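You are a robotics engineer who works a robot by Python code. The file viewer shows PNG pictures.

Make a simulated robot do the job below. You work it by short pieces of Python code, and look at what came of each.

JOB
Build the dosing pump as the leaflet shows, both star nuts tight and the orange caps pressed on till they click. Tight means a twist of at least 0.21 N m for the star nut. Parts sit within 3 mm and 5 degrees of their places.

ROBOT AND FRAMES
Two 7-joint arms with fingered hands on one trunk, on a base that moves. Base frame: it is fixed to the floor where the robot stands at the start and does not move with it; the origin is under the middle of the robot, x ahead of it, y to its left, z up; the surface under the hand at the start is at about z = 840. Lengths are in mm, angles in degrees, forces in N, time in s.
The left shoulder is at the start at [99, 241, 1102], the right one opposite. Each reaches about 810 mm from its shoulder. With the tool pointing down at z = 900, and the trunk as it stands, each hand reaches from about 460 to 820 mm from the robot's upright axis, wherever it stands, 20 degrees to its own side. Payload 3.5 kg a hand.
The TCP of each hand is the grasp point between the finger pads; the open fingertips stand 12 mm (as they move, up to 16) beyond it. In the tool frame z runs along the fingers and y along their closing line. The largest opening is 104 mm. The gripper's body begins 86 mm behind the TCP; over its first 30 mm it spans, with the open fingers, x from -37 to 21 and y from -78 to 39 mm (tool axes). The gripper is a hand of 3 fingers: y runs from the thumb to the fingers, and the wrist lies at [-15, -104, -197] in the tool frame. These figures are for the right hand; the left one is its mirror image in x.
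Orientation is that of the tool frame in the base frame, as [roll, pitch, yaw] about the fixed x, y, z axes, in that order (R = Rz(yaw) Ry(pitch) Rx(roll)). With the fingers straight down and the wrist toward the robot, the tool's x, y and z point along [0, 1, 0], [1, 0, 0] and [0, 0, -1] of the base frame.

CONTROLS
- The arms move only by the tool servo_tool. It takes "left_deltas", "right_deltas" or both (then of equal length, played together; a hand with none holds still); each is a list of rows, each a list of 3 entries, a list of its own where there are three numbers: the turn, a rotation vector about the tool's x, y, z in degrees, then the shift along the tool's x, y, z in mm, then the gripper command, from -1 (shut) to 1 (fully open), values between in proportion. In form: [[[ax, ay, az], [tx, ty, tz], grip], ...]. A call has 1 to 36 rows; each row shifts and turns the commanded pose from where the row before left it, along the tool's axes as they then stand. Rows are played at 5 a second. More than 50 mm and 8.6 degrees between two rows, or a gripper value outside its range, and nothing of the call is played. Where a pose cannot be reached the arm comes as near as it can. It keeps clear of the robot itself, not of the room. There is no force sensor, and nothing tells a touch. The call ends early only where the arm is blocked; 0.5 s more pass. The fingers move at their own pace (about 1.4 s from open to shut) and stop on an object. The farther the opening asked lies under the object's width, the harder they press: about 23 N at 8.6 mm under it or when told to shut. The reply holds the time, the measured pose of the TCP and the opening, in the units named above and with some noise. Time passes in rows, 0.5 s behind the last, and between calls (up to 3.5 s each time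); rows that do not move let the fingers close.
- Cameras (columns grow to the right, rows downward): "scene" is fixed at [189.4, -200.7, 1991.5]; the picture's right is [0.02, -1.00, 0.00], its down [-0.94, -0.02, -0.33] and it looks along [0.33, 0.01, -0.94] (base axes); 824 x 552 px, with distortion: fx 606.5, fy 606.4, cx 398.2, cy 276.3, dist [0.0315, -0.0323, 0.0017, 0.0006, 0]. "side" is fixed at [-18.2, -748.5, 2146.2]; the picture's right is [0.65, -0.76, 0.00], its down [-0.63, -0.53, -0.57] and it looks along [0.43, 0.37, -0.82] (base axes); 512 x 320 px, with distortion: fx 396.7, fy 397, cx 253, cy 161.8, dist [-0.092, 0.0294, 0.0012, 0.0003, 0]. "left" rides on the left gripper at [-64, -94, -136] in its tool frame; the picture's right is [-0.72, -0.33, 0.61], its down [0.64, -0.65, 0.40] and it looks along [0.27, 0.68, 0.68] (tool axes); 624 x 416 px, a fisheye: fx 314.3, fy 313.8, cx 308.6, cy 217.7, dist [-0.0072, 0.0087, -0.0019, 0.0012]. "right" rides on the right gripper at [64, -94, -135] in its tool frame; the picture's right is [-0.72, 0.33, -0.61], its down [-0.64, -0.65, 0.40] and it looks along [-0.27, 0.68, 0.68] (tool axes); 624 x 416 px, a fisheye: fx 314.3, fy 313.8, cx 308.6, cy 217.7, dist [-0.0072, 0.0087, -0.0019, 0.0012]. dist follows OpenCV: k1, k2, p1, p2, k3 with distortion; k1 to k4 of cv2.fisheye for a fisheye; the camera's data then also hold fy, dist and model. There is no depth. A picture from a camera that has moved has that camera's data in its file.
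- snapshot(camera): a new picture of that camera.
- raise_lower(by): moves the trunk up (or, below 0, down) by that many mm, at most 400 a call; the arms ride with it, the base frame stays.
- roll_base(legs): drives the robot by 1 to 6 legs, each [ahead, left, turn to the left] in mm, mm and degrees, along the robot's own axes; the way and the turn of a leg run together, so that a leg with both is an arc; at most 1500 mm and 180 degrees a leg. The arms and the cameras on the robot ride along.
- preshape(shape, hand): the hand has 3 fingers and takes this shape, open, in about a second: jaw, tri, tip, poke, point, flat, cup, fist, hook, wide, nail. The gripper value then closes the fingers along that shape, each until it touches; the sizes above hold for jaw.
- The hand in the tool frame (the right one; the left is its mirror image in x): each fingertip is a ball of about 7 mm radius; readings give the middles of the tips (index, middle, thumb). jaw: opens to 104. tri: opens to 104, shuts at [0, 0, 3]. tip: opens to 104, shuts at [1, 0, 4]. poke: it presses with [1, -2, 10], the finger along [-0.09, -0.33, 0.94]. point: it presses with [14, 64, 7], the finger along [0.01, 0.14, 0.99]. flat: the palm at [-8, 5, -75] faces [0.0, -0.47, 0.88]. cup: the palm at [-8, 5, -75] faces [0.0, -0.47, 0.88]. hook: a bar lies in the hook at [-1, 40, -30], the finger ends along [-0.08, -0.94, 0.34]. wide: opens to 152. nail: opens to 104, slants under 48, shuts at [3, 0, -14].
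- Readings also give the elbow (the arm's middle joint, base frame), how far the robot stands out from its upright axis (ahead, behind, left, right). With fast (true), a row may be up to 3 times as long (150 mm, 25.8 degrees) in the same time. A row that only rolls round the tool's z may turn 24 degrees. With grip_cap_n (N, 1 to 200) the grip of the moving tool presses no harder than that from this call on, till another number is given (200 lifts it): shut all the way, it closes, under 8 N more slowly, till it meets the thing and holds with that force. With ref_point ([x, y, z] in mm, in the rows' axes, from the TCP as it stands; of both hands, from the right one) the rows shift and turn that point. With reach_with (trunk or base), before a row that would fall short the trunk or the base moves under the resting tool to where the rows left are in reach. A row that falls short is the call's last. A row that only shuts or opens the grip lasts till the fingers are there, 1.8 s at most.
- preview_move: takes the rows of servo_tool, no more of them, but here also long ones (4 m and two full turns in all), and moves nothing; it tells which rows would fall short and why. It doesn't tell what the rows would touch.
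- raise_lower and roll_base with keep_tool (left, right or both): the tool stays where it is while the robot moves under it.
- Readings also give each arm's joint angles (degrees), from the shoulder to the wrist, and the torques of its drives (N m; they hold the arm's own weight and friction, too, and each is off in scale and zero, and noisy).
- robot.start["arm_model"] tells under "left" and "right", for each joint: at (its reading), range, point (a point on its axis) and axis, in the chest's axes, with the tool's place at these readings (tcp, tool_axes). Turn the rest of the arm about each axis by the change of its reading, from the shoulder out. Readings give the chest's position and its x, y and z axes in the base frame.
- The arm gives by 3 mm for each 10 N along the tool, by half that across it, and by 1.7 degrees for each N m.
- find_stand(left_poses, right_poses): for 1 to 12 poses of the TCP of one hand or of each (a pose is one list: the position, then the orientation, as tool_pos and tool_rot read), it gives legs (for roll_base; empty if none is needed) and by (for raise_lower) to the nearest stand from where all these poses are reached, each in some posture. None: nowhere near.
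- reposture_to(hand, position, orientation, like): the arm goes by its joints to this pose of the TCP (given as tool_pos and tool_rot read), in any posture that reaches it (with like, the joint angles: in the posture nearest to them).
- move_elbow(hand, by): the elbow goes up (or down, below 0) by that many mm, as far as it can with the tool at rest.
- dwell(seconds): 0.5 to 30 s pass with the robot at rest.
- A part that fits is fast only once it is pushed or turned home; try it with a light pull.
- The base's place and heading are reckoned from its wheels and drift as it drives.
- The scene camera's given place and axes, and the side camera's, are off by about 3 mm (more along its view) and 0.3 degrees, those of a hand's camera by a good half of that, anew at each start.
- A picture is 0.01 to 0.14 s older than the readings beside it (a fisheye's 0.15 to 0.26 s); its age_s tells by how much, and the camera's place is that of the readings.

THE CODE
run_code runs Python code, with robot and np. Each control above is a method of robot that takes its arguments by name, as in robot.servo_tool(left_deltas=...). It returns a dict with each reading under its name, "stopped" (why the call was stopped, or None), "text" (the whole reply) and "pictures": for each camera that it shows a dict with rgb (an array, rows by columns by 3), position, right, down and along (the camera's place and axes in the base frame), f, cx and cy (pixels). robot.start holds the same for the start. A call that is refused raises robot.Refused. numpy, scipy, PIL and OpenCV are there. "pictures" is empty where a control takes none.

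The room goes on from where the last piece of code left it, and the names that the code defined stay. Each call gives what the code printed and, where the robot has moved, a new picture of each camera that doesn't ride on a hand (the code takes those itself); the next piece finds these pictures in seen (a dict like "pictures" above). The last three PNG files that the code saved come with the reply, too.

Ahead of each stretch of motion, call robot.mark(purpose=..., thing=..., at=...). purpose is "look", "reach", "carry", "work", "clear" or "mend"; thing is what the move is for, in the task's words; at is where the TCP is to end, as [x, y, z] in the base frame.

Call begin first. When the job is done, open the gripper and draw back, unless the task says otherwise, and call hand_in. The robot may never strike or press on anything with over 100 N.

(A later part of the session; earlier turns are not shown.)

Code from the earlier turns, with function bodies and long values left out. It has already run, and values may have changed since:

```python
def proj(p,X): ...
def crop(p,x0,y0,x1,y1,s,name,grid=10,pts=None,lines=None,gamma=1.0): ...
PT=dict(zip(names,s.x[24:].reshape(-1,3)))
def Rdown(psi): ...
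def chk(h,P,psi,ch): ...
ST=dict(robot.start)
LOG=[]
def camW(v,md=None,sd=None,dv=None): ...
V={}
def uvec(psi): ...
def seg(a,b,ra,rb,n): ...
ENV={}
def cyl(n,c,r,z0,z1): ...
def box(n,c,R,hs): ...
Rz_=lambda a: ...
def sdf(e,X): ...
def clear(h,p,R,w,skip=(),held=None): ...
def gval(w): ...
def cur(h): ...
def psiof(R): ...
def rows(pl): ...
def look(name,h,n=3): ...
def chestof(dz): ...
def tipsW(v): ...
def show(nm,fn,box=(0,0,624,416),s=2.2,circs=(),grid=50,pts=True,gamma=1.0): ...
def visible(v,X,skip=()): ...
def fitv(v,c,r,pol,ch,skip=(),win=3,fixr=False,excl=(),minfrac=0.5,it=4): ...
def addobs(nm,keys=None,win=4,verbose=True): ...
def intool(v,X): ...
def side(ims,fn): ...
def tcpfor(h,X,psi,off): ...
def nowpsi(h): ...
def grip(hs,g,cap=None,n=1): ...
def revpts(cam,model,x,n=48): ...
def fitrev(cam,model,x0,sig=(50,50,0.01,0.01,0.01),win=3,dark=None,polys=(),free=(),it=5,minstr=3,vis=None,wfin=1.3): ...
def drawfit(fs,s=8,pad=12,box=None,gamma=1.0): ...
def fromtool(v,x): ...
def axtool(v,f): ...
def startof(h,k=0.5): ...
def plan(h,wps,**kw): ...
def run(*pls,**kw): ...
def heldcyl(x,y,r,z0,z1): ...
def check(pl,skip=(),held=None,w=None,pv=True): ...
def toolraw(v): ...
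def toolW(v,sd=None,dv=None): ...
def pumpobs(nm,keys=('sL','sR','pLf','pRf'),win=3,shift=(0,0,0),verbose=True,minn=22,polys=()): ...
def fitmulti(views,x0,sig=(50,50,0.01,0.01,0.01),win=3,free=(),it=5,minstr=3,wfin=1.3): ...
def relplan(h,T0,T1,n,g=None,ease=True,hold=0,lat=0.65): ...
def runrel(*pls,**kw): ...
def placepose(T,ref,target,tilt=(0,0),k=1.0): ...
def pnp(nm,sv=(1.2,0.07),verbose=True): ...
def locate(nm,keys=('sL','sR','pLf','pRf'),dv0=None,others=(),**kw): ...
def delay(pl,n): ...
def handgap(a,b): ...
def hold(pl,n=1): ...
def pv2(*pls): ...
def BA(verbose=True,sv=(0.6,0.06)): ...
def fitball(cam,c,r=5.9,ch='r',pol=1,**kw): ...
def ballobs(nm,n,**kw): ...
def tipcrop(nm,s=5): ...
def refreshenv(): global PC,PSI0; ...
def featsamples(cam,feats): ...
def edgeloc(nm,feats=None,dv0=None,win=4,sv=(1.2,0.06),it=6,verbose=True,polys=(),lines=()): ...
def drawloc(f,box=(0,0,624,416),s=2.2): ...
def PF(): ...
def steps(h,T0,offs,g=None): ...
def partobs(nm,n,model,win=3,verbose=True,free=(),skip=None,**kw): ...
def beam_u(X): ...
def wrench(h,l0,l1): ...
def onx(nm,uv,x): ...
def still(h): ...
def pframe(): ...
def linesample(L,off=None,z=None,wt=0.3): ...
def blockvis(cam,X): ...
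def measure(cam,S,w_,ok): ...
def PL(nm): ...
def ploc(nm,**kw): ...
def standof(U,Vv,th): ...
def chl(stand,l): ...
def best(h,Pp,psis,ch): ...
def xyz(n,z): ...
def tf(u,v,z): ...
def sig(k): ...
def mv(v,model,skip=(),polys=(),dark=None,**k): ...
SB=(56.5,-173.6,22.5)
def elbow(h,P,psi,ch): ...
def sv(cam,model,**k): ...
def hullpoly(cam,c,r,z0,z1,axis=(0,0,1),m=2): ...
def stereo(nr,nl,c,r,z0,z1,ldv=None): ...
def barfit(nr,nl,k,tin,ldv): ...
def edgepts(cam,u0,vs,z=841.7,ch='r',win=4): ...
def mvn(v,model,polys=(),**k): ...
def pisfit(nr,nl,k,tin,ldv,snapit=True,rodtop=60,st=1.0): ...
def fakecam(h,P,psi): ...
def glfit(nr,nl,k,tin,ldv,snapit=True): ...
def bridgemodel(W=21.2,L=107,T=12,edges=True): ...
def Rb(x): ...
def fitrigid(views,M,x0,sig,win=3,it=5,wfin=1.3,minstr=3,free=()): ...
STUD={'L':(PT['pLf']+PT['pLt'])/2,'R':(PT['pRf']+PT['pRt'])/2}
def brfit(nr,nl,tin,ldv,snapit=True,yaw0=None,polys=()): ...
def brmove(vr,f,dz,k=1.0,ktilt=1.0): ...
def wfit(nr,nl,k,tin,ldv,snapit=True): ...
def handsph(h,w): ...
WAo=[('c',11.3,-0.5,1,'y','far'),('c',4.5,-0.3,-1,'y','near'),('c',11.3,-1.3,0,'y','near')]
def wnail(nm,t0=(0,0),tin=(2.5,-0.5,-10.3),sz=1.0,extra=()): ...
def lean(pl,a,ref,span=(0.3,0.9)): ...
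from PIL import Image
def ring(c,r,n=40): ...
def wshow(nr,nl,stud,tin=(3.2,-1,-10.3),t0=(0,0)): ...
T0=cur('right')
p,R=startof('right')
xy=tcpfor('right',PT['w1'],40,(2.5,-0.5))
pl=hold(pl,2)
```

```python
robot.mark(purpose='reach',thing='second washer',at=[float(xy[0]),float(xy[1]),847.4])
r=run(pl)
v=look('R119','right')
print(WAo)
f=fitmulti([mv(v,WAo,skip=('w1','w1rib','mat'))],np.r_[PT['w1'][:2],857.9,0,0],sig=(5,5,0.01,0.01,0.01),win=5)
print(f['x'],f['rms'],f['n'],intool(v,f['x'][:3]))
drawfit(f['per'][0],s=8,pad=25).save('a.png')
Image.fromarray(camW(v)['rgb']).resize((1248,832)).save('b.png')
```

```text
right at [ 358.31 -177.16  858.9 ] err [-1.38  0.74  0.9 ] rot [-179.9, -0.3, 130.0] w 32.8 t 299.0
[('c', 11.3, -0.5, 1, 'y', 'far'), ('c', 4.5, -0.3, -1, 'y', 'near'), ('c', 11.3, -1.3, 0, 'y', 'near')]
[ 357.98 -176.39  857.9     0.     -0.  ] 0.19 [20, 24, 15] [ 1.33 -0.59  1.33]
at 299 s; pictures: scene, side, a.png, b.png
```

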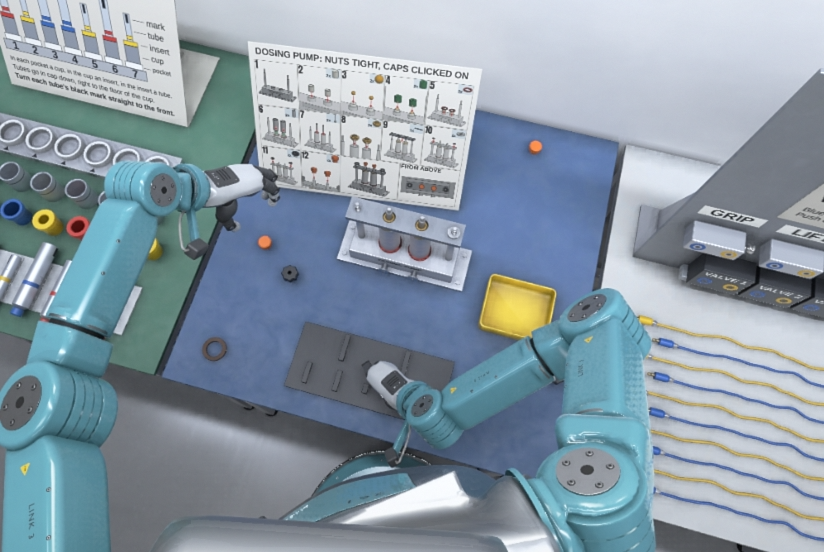

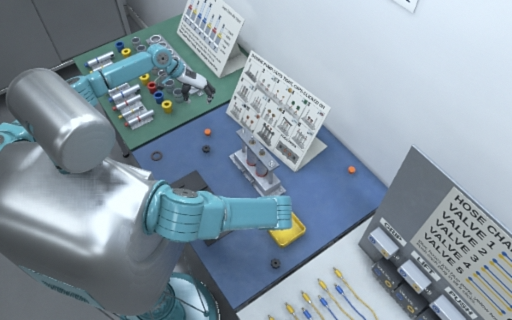

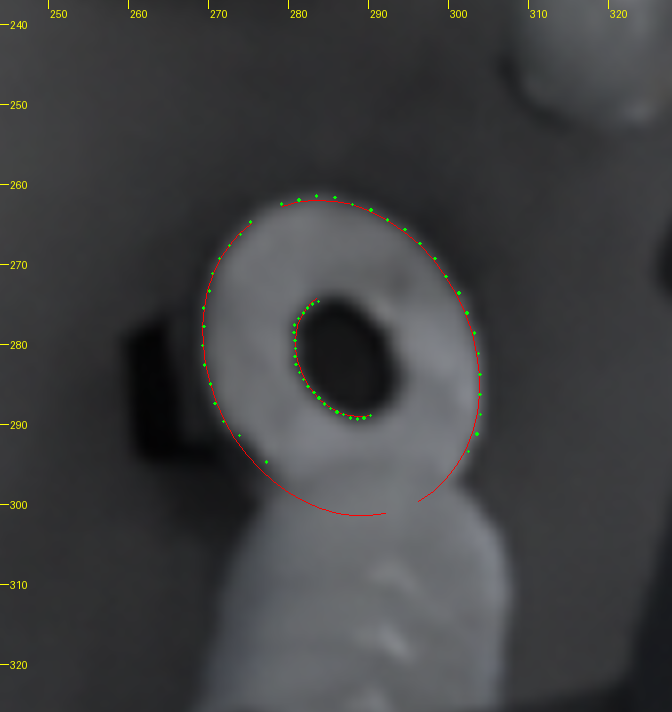

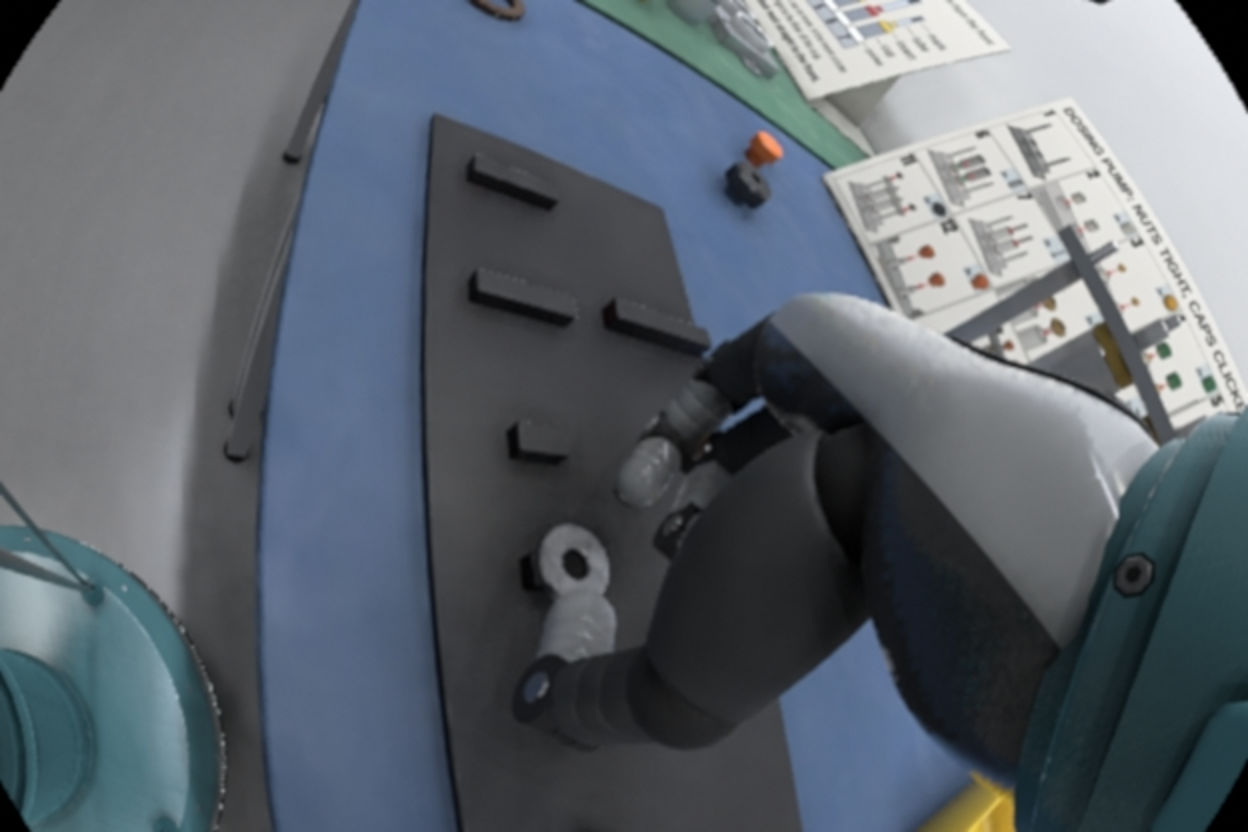

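```python
T0=cur('right'); ti=intool(v,f['x'][:3])
d=T0[1]@(ti-np.array([2.6,-0.6,-10.6]))
print(d)
r=runrel(relplan('right',T0,(T0[0]+d,T0[1]),3,hold=2))
v=look('R120','right')
f=fitmulti([mvn(v,WAo,polys=[[(270,340),(272,305),(280,297),(290,293),(301,295),(308,305),(314,340)]])],np.r_[f['x'][:3],0,0],sig=(5,5,0.01,0.01,0.01),win=5)
print(f['x'],f['rms'],f['n'],intool(v,f['x'][:3]))
f2=fitmulti([mvn(v,WAo,polys=[[(270,340),(272,305),(280,297),(290,293),(301,295),(308,305),(314,340)]])],np.r_[f['x'][:3],0,0],sig=(5,5,5,0.01,0.01),win=3)
print(f2['x'],f2['rms'],f2['n'],intool(v,f2['x'][:3]))
drawfit(f['per'][0],s=8,pad=25).save('a.png')
```

```text
[  0.77  -0.94 -11.94]
right at [ 360.11 -179.56  845.7 ] moved [  1.8  -2.4 -13.2] asked [  0.77  -0.94 -11.94] rot [-180.0, -0.3, 130.0] w 32.8 t 300.1
[ 357.79 -177.3   857.9    -0.     -0.  ] 0.25 [24, 24, 21] [  3.25  -0.77 -11.38]
[ 356.99 -177.42  858.83   -0.      0.  ] 0.21 [24, 24, 18] [  3.68  -1.46 -12.31]
at 300 s; pictures: scene, side, a.png
```

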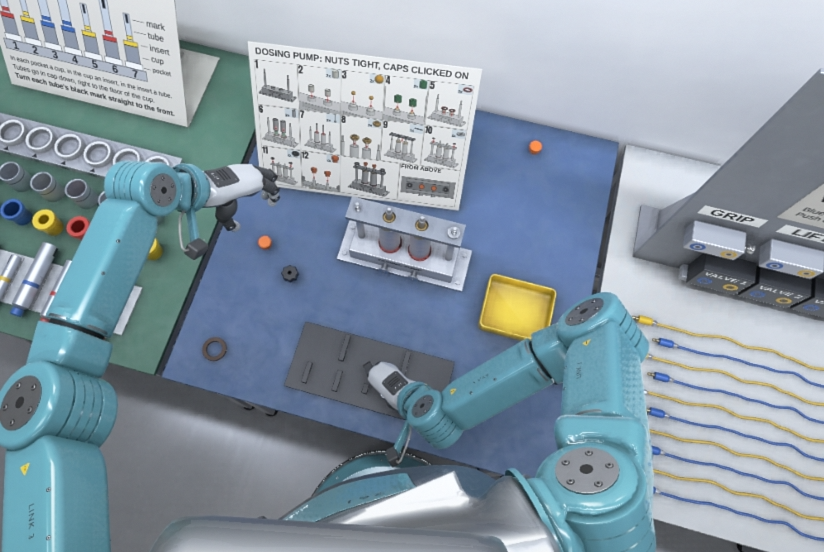

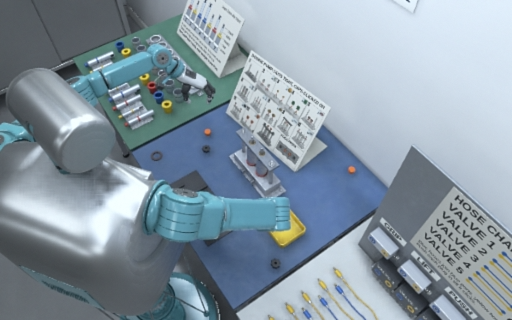

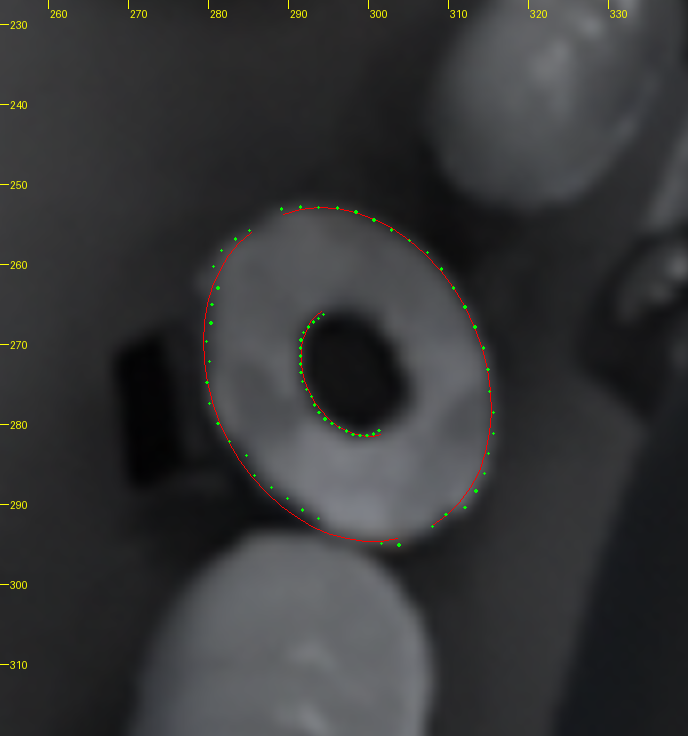

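```python
T0=cur('right')
d=T0[1]@np.array([0.5,-0.2,-1.0])
pl=steps('right',T0,[d,d,d]); pl['gs']=np.array([gval(33),gval(33),-1])
r=runrel(pl,grip_cap_n=5)
r=grip(['right'],-1,n=2)
v=look('R121','right')
f=wnail('R121',t0=(0,0),tin=(2.8,-0.8,-10.6),sz=0.7)
drawfit(f['per'][0],s=8,pad=25).save('a.png')
```

```text
right at [ 360.11 -177.36  848.3 ] moved [-0.   2.2  2.6] asked [-0.47  0.25  1.  ] rot [-180.0, -0.2, 130.0] w 16.7 t 302.1
right w 16.2 [[3.4, 15.3, -13.2], [-9.0, -2.5, -55.4], [2.6, -17.1, -15.5]] [ 360.21 -177.36  848.3 ] [-180.0, -0.2, 130.0] t 302.8
R121 (0, 0) tool [  3.08  -1.43 -11.07] tilt [-0.14 -0.67] tooltilt [ 0.81 -0.43] 0.1 [24, 33]
at 303 s; pictures: scene, side, a.png
```

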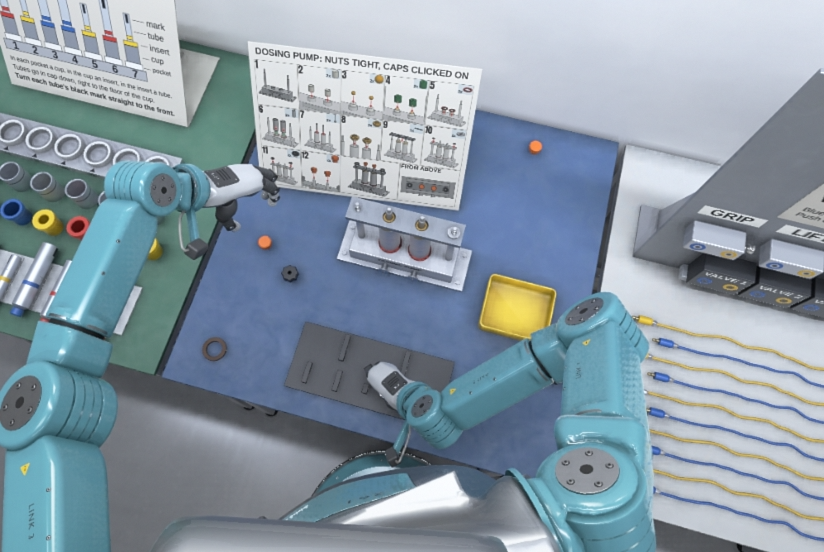

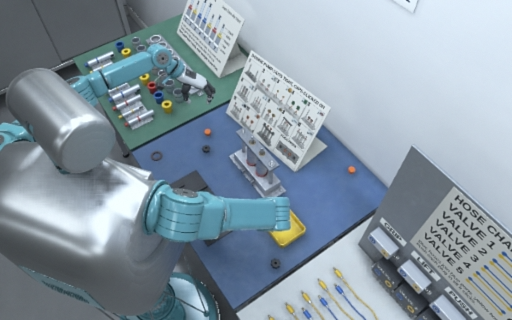

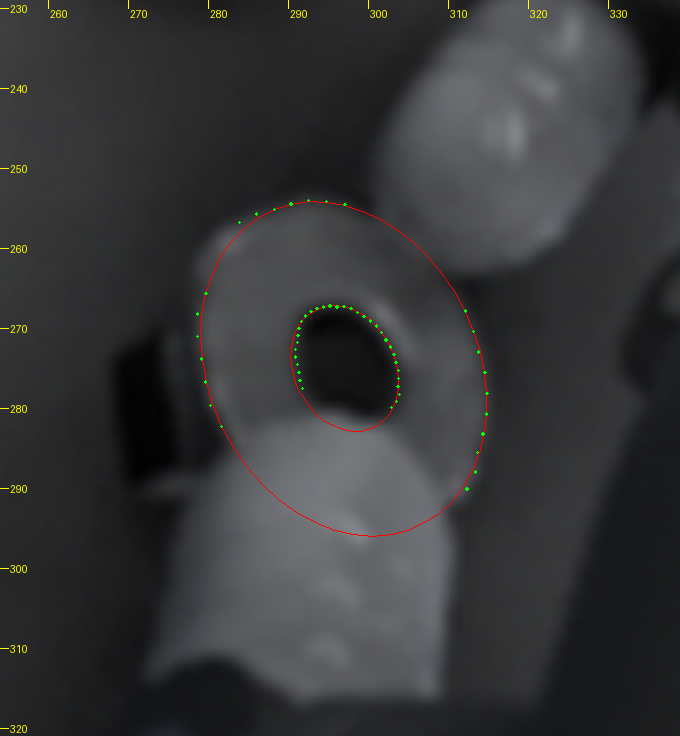

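```python
xyL=tcpfor('right',STUD['L'],25,(3,-1))
robot.mark(purpose='carry',thing='second washer',at=[float(xyL[0]),float(xyL[1]),1006.0])
T0=cur('right')
r=runrel(steps('right',T0,[(0,0,5),(0,0,13),(0,0,21),(0,0,28),(0,0,28)]))
v=look('R122','right')
f=wnail('R122',t0=None,tin=(3.0,-1.2,-10.6),sz=0.7)
drawfit(f['per'][0],s=8,pad=25).save('a.png')
```

```text
right at [ 359.21 -178.06  875.2 ] moved [-1.  -0.7 26.9] asked [ 0.  0. 28.] rot [-180.0, -0.3, 130.0] w 16.3 t 303.9
R122 (-15, -15) tool [  3.2   -0.71 -11.07] tilt [-7.2   3.47] tooltilt [3.63 7.31] 0.16 [24, 36]
R122 (-15, 0) tool [  3.21  -0.71 -11.08] tilt [-7.19  3.45] tooltilt [3.63 7.28] 0.15 [24, 36]
R122 (-15, 15) tool [  3.2   -0.71 -11.07] tilt [-7.13  3.51] tooltilt [3.55 7.29] 0.15 [24, 36]
R122 (0, -15) tool [  3.2   -0.71 -11.07] tilt [-7.17  3.44] tooltilt [3.63 7.26] 0.15 [24, 36]
R122 (0, 0) tool [  3.21  -0.72 -11.08] tilt [-7.09  3.51] tooltilt [3.52 7.26] 0.15 [24, 36]
R122 (0, 15) tool [  3.21  -0.72 -11.09] tilt [-7.18  3.47] tooltilt [3.62 7.29] 0.15 [24, 36]
R122 (15, -15) tool [  3.21  -0.72 -11.08] tilt [-7.12  3.46] tooltilt [3.58 7.25] 0.15 [24, 36]
R122 (15, 0) tool [  3.21  -0.72 -11.09] tilt [-7.09  3.46] tooltilt [3.55 7.23] 0.15 [24, 36]
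R122 (15, 15) tool [  3.21  -0.73 -11.11] tilt [-7.14  3.57] tooltilt [3.52 7.33] 0.14 [23, 36]
at 304 s; pictures: scene, side, a.png
```

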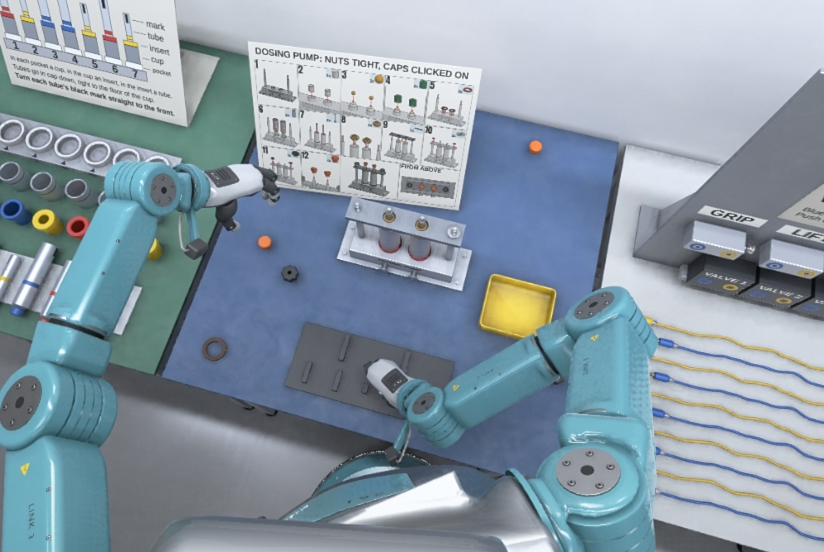

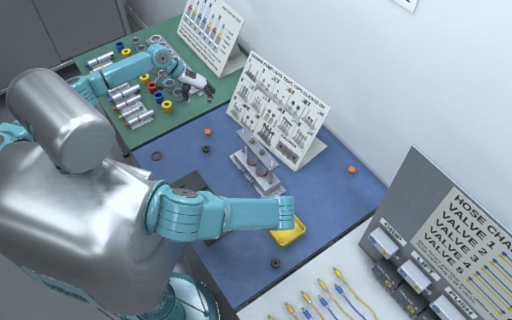

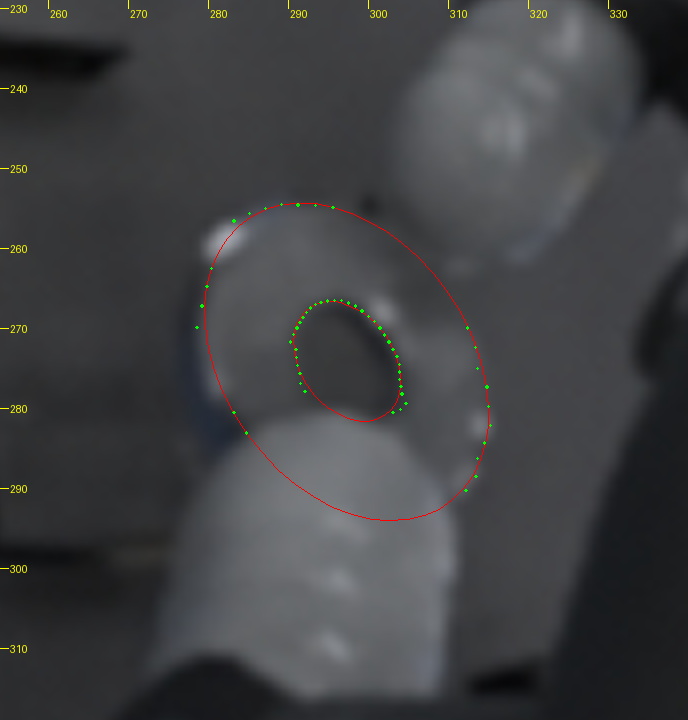

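```python
tin=intool(v,f['x'][:3]); print(tin)
Rc=cur('right')[1]; at_=Rc.T@f['axis']; print(at_)
# rotation (tool frame) taking washer axis to tool -z
rv=np.cross(at_,[0,0,-1]); rv=np.degrees(rv/np.linalg.norm(rv)*np.arcsin(np.linalg.norm(rv)))*0.75; print(rv)
psi=25
xyL=tcpfor('right',STUD['L'],psi,tin[:2])
p,R=startof('right')
zh=1031+3.5+4+tin[2]
pl=plan('right',[(p[0]+12,p[1]+2,915,39),(470,-150,1020,33),(580,-128,1052,27),(xyL[0]-8,xyL[1]-1,1046,psi),(xyL[0],xyL[1],zh,psi)],vmax=36,acc=10,slow=(20,8))
c,ok=check(hold(pl,1),w=16,held=np.array([[3,-1,-9,11.5]]))
pl2=hold(lean(pl,rv,tin),3)
print(pl2['poses'][-1][1]@at_, pl2['poses'][-1][0]+pl2['poses'][-1][1]@tin, pv2(pl2))
```

```text
[  3.21  -0.73 -11.11]
[ 0.06  0.13 -0.99]
[-5.49  2.6   0.  ]
right 18 rows; clearance [(-7.1, 'pLst', 17.0, 46), (13.8, 'bridge', 17.0, 46), (15.0, 'w1', 0.0, 46), (18.3, 'w1rib', 0.0, 46)] every row is in reach
['every row is in reach']
[0.02 0.03 1.  ] [ 657.8  -121.78 1038.5 ] True
at 304 s; pictures: scene, side
```

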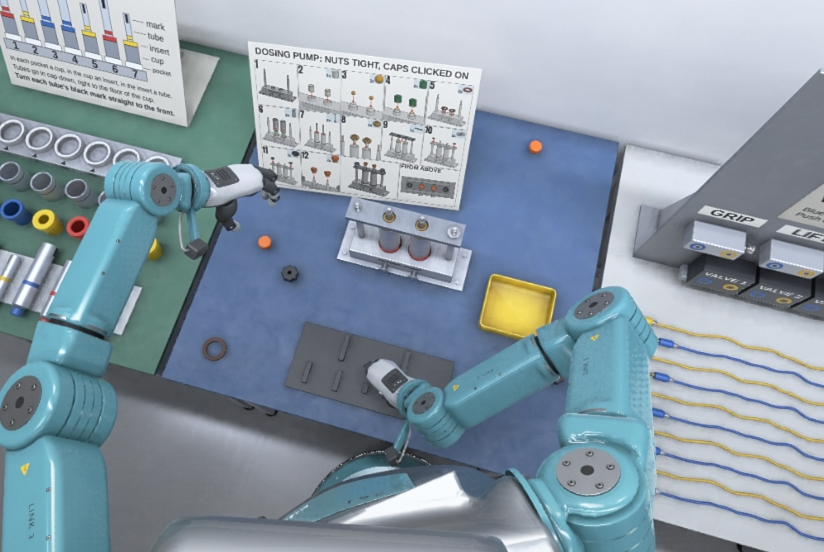

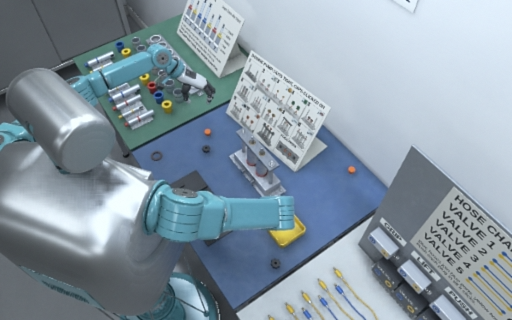

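```python
r=run(pl2)
f=wshow('R123','L123','L',tin=tuple(tin))
```

```text
right at [ 659.35 -123.05 1027.6 ] err [-1.22  0.42  0.22] rot [174.5, -2.4, 115.1] w 15.9 t 308.0
R123 dv [ 1.09 -0.49 -0.71 -0.   -0.01 -0.02] sd [0.33 0.13 0.76] rms 0.15 [24, 24, 0, 0, 63, 0, 25, 12, 25, 27, 0]
L123 dv [ 0.5   0.65  0.84  0.02 -0.02 -0.07] sd [0.39 0.35 0.63] rms 0.15 [21, 14, 24, 24, 85, 84, 66, 16, 56, 27, 7]
R123 (0, 0) tool [  3.52  -1.55 -11.17] tilt [ 3.29 -6.11] tooltilt [ 1.99 -1.45] 0.15 [19, 29]
washer-stud [-1.21  0.13  6.82]
at 308 s; pictures: scene, side, a.png, b.png
```

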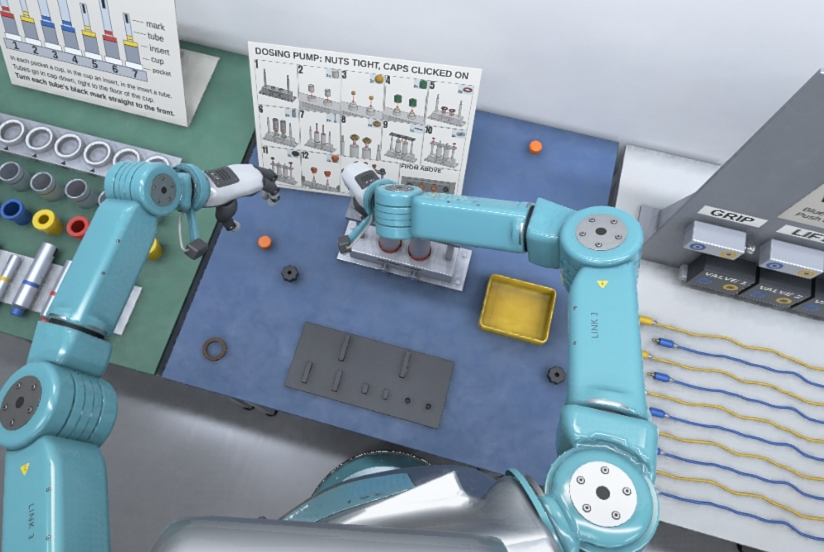

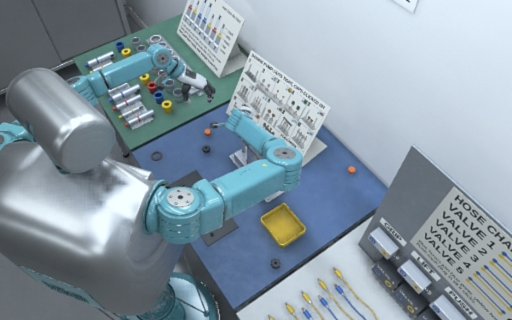

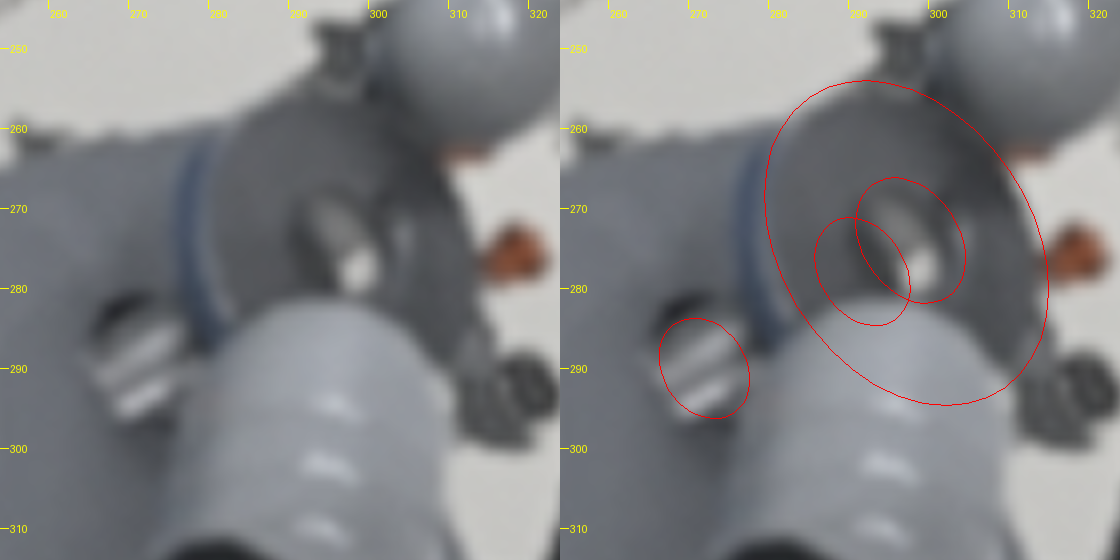

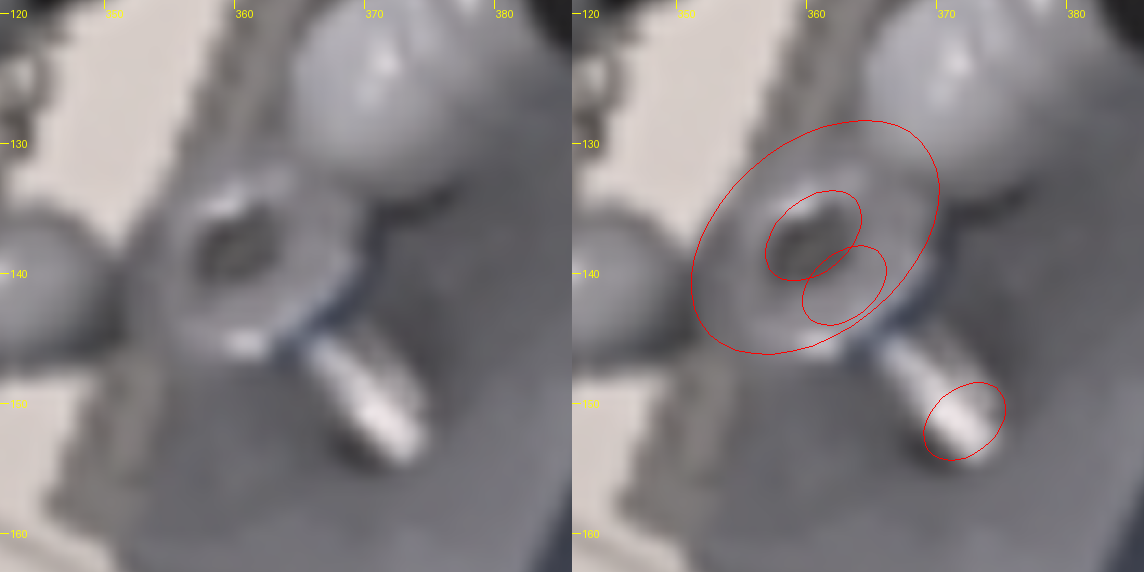

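```python
T0=cur('right')
r=runrel(steps('right',T0,[(0.7,-0.1,-1),(0.7,-0.1,-1.8),(0.7,-0.1,-1.8),(0.7,-0.1,-1.8)]))
f=wshow('R124','L124','L',tin=tuple(tin))
print(fromtool(V['R124'],tin)-np.r_[STUD['L'][:2],1031])
```

```text
right at [ 660.05 -122.85 1025.1 ] moved [ 0.7  0.2 -2.5] asked [ 0.7 -0.1 -1.8] rot [174.5, -2.4, 115.1] w 15.9 t 308.9
R124 dv [ 1.22 -0.5  -0.46 -0.   -0.01 -0.02] sd [0.32 0.13 0.73] rms 0.15 [24, 21, 0, 0, 69, 0, 24, 12, 25, 27, 0]
L124 dv [ 0.56  0.52  0.74  0.03 -0.02 -0.07] sd [0.39 0.34 0.6 ] rms 0.2 [21, 18, 24, 24, 85, 82, 66, 16, 56, 27, 7]
R124 (0, 0) tool [  3.56  -1.27 -11.04] tilt [ 3.28 -4.24] tooltilt [1.22 0.23] 0.17 [20, 28]
washer-stud [-0.03  0.25  5.58]
[0.59 0.16 5.68]
at 309 s; pictures: scene, side, a.png, b.png
```

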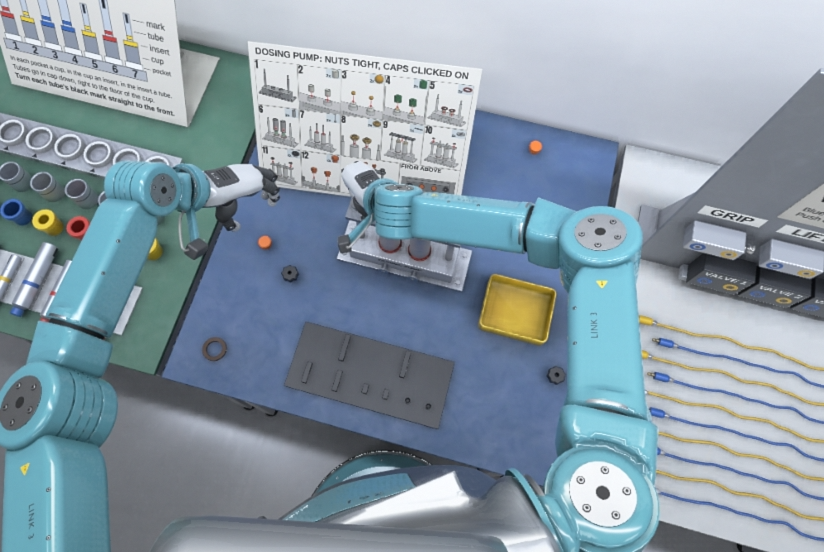

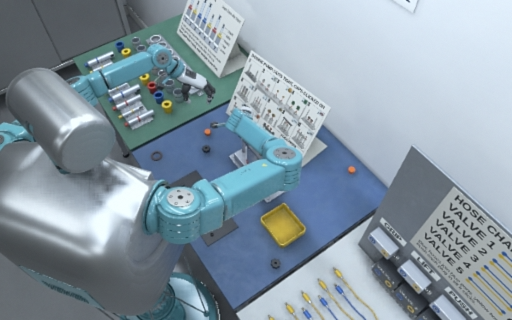

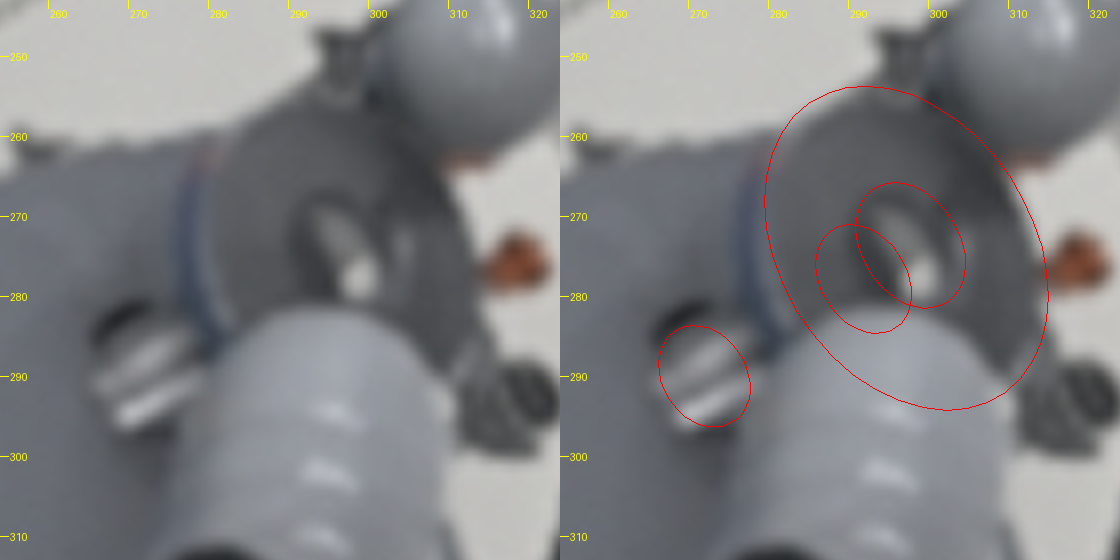

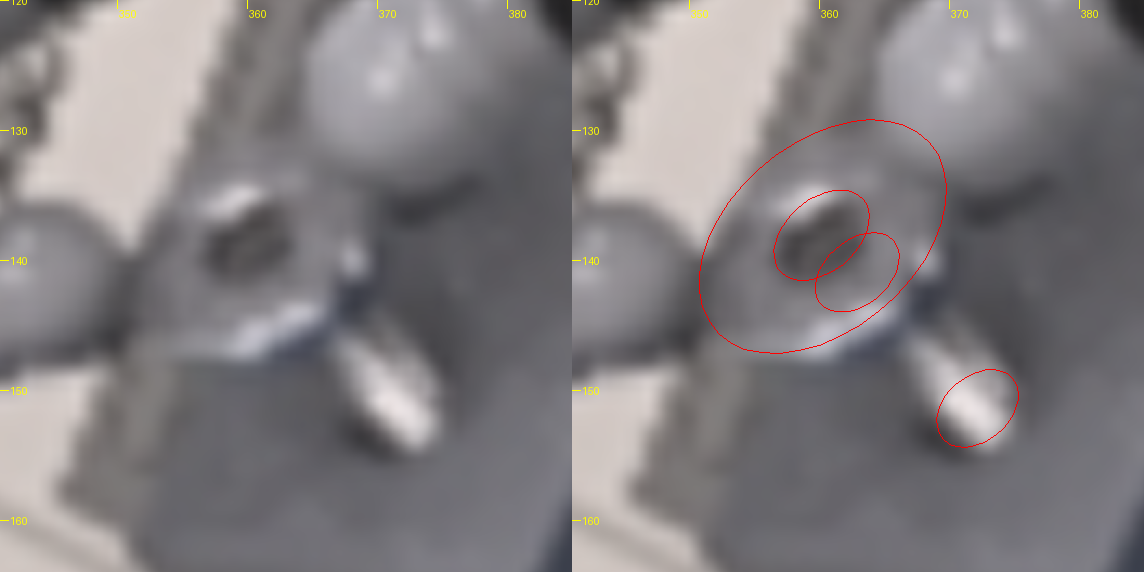

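```python
T0=cur('right'); l0=len(LOG)-1
r=runrel(steps('right',T0,[(-0.1,-0.2,-1.5),(-0.1,-0.2,-3.5),(-0.1,-0.2,-6),(-0.1,-0.2,-8),(-0.1,-0.2,-8)]))
print(wrench('right',LOG[l0],LOG[-1]))
f=wshow('R125','L125','L',tin=tuple(tin))
print(fromtool(V['R125'],tin)-np.r_[STUD['L'][:2],1031])
```

```text
right at [ 661.55 -123.75 1019.1 ] moved [ 1.5 -0.9 -6. ] asked [-0.1 -0.2 -8. ] rot [174.5, -2.5, 115.2] w 16.1 t 310.2
(array([-0.14,  1.82, -0.32]), array([ 0.38, -0.2 , -0.03, -0.22,  0.03,  0.  , -0.01]))
R125 dv [ 0.03 -0.73 -0.73 -0.01 -0.01 -0.02] sd [0.31 0.13 0.71] rms 0.15 [24, 22, 0, 0, 71, 0, 25, 12, 25, 27, 0]
L125 dv [ 0.65  0.4   0.8   0.03 -0.02 -0.08] sd [0.39 0.35 0.62] rms 0.15 [24, 15, 24, 24, 85, 83, 66, 16, 56, 27, 7]
R125 (0, 0) tool [  2.72  -2.28 -11.26] tilt [  6.13 -11.55] tooltilt [ 1.83 -7.59] 0.36 [22, 8]
washer-stud [-0.55 -2.11 -1.48]
[ 0.65 -1.   -1.46]
at 310 s; pictures: scene, side, a.png, b.png
```

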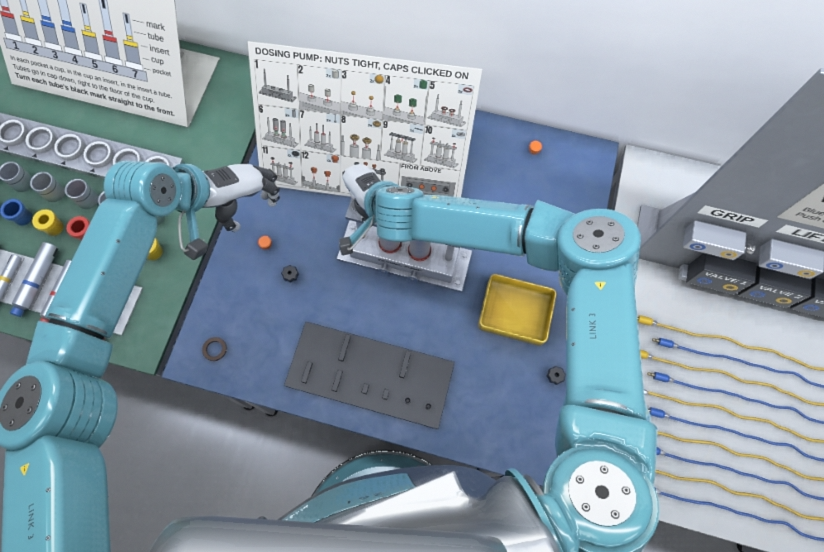

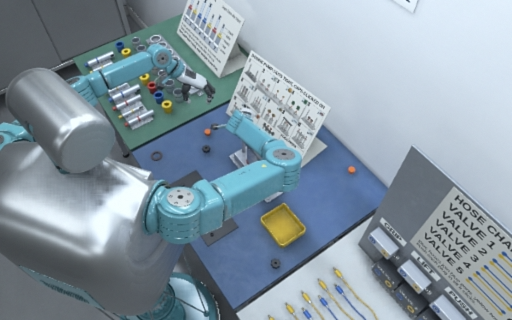

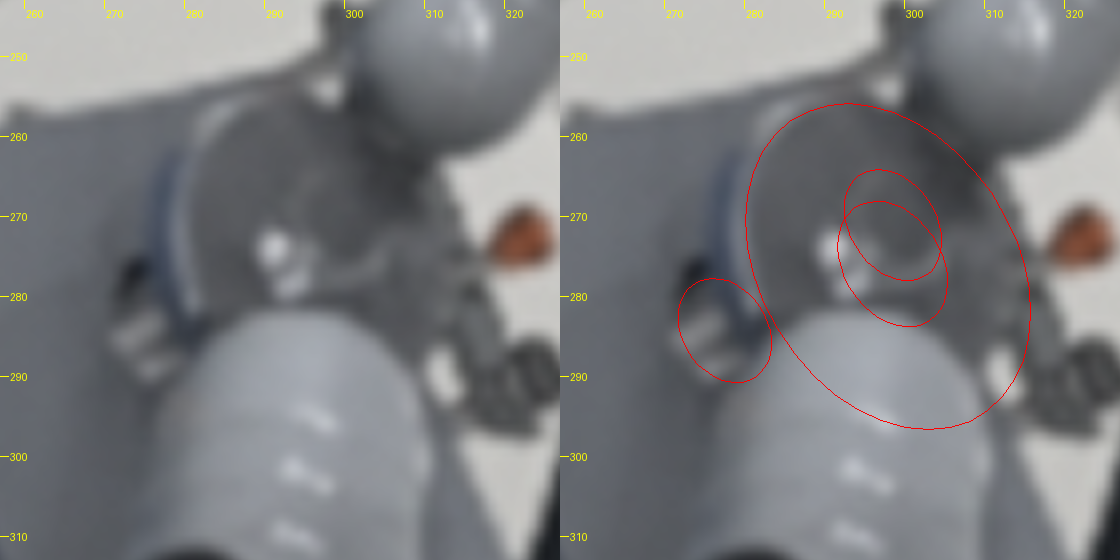

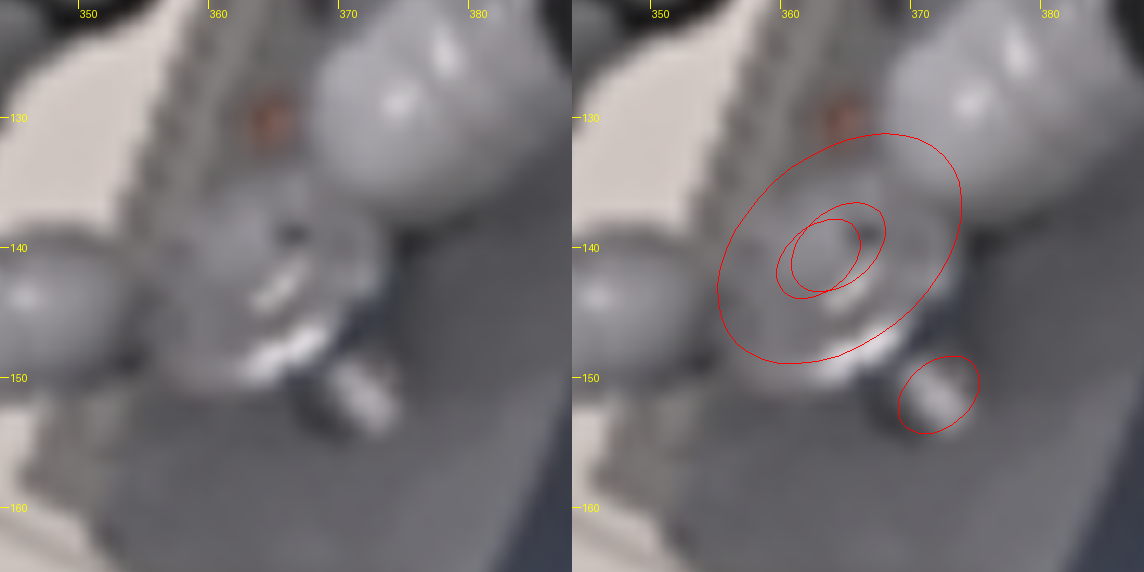

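```python
T0=cur('right'); l0=len(LOG)-1
pl=steps('right',T0,[(-0.3,0.5,-2),(-0.4,0.7,-6),(-0.4,0.7,-10),(-0.4,0.7,-12.3),(-0.4,0.7,-12.3),(-0.4,0.7,-12.3)]); pl['gs'][-1]=gval(33)
r=runrel(pl)
print(wrench('right',LOG[l0],LOG[-1]))
f=wshow('R126','L126','L',tin=(3,-1,-8))
```

```text
right at [ 659.75 -123.45 1005.5 ] moved [ -1.8   0.3 -13.6] asked [ -0.4   0.7 -12.3] rot [174.4, -2.3, 115.0] w 34.0 t 312.5
(array([-0.21, -1.97,  0.92]), array([ 0.08,  0.22,  0.08, -0.19,  0.03,  0.02, -0.01]))
R126 dv [ 1.11  0.2  -0.05 -0.01 -0.01 -0.02] sd [0.31 0.12 0.71] rms 0.15 [24, 18, 0, 0, 66, 0, 24, 9, 25, 27, 0]
L126 dv [ 0.28  0.75  1.12  0.01 -0.01 -0.06] sd [0.39 0.34 0.61] rms 0.15 [20, 16, 24, 24, 84, 82, 66, 16, 56, 27, 7]
R126 (0, 0) tool [ 3.12 -0.   -7.76] tilt [-1.82 -1.32] tooltilt [4.57 5.11] 0.19 [21, 15]
washer-stud [  1.67   0.37 -17.13]
at 313 s; pictures: scene, side, a.png, b.png
```

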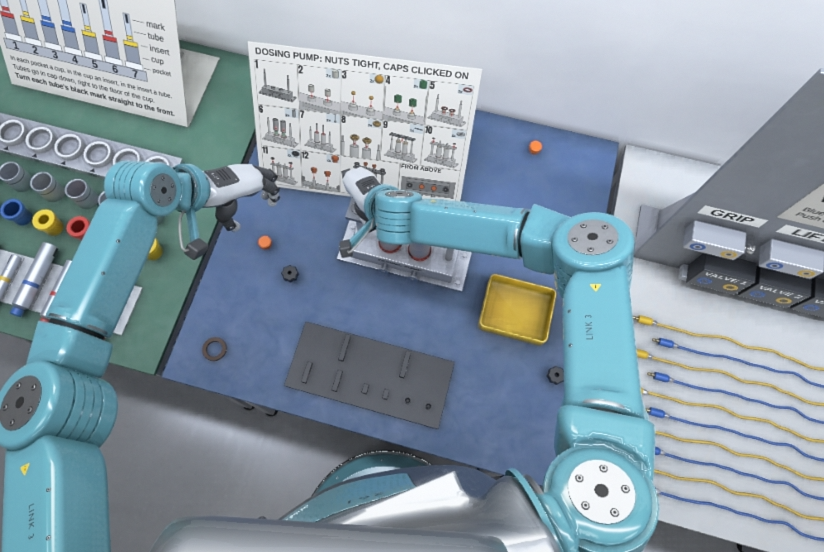

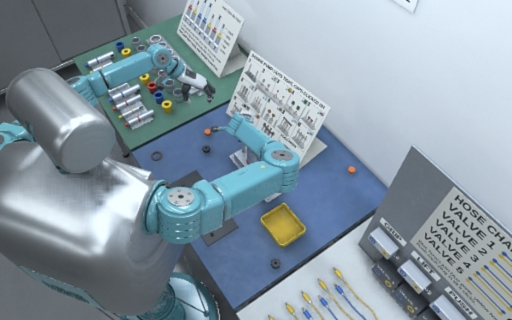

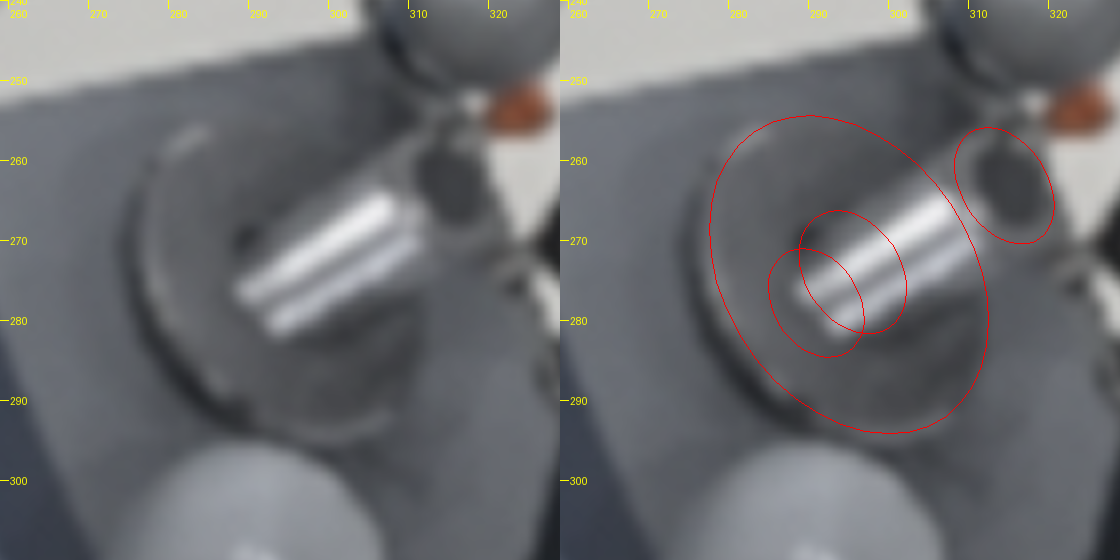

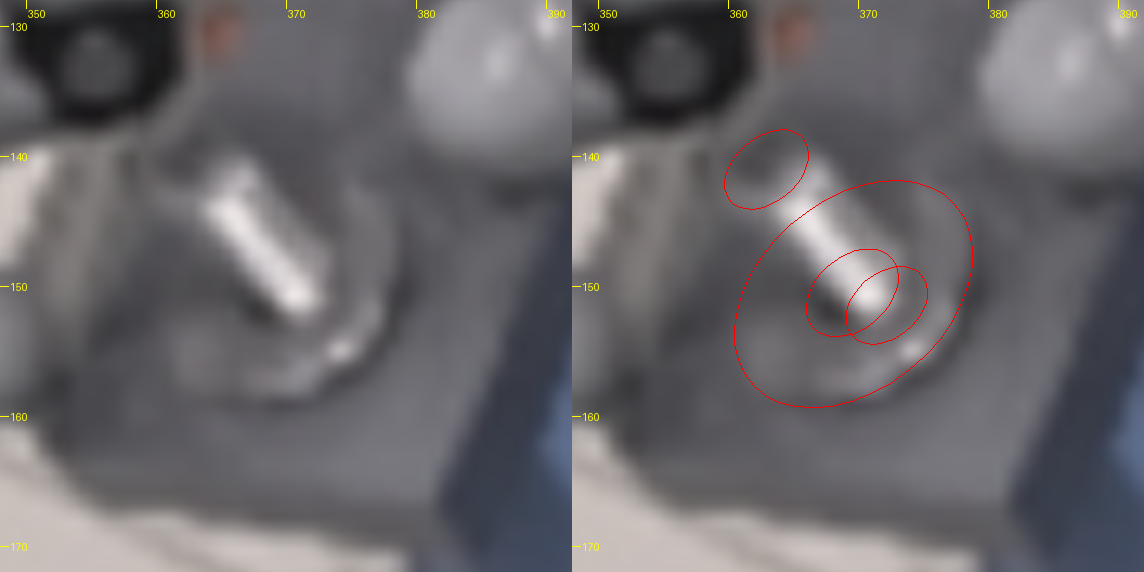

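```python
ENV.pop('w1',None)
ims=[]
for nm,key in (('R119','nutL'),('L126','nutL'),('R126','nutL'),('L126','nutR'),('R113','nutL')):
    c=camW(V[nm]); u=proj(c,np.r_[PT[key][:2],852][None])[0]
    if 10<u[0]<615 and 5<u[1]<410:
        ims.append(crop(c,int(u[0]-22),int(u[1]-22),int(u[0]+22),int(u[1]+22),7,None,gamma=0.55))
side(ims,'a.png')
Image.fromarray(camW(V['R126'])['rgb']).resize((1248,832),Image.BICUBIC).save('b.png')
Image.fromarray(camW(V['L126'])['rgb']).resize((1248,832),Image.BICUBIC).save('c.png')
print({k:ENV[k] for k in ('nutL','nutR','capL','capR','pLst','tray')}, {k:PT[k] for k in PT})
```

```text
{'nutL': ('c', array([587.95,  19.71]), 16, 842.3, np.float64(863.0222862941063)), 'nutR': ('c', array([ 395.06, -494.17]), 16, 842.3, np.float64(863.0163247995399)), 'capL': ('c', array([652.6 ,  75.15]), 13, 842.3, np.float64(862.3228799571948)), 'capR': ('c', array([ 884.13, -482.9 ]), 13, 842.3, np.float64(862.3288965679957)), 'pLst': ('c', array([ 657.74, -121.89]), 4, 1000, 1032), 'tray': ('b', array([ 517., -427.,  856.]), array([[ 0.97,  0.24,  0.  ],
       [-0.24,  0.97, -0.  ],
       [-0.  ,  0.  ,  1.  ]]), array([57., 70., 14.]))} {'b1': array([451.24, -69.54, 865.86]), 'b2': array([ 435.33, -125.14,  866.27]), 'b3': array([ 419.08, -182.84,  866.27]), 'b4': array([ 403.3 , -238.58,  866.15]), 'ball1': array([ 388.49, -152.1 ,  853.6 ]), 'ball2': array([ 354.03, -260.08,  853.58]), 'bar1': array([ 790.61, -518.43,  935.51]), 'bar2': array([ 859.88, -599.57,  935.34]), 'brown': array([436.26, 154.65, 845.19]), 'c_fl': array([711.4 , -92.7 , 848.37]), 'c_fr': array([ 647.1 , -343.61,  848.38]), 'c_nl': array([624.76, -70.26, 848.38]), 'c_nr': array([ 560.24, -321.98,  848.43]), 'capL': array([652.95,  75.21, 862.51]), 'capR': array([ 884.15, -482.99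,  862.52]), 'gl1': array([ 606.16, -529.32,  858.4 ]), 'gl2': array([ 416.3, -393.5,  858.4]), 'greenL': array([686.4 , 129.27, 865.66]), 'k_fl': array([ 695.82, -115.51,  890.87]), 'k_fr': array([ 643.89, -316.09,  890.89]), 'k_nl': array([627.87, -98.92, 890.83]), 'k_nr': array([ 576.45, -298.91,  890.82]), 'm1': array([493.46, -16.6 , 844.98]), 'm2': array([368.1 ,  14.89, 842.09]), 'm3': array([ 294.8 , -274.14,  847.3 ]), 'm4': array([ 418.7 , -305.21,  849.94]), 'nutL': array([588.23,  19.76, 862.53]), 'p1d': array([ 874.21, -416.19,  859.6 ]), 'p1t': array([ 873.79, -416.42,  953.96]), 'p2d': array([ 702.  , -442.26,  859.6 ]), 'p2t': array([ 701.67, -442.24,  955.2 ]), 'pLs': array([ 657.16, -121.55, 1000.75]), 'pLt': array([ 657.64, -121.66, 1030.88]), 'pRs': array([ 613.23, -292.41, 1000.76]), 'pRt': array([ 614.06, -292.04, 1030.89]), 'ring1': array([393.1 , -26.06, 859.82]), 'ring2': array([378.22, -84.16, 859.89]), 'sL': array([ 643.29, -178.02,  903.69]), 'sR': array([ 628.33, -236.02,  903.71]), 'seatL': array([537.83, 127.43, 862.72]), 'seatR': array([ 697.94, -354.79,  862.69]), 'w1': array([ 357.7, -176.3,  857.9]), 'w2': array([ 342.8, -215.9,  857.9]), 'greenR': array([ 309.21, -395.79,  865.65]), 'nutR': array([ 395.09, -494.08,  862.52]), 'pLf': array([ 657.95, -121.9 ,  891.33]), 'pRf': array([ 614.1 , -292.33,  891.25]), 'barL': array([ 643.59, -177.76,  991.5 ]), 'barR': array([ 628.54, -236.28,  991.5 ])}
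at 313 s; pictures: a.png, b.png, c.png
```

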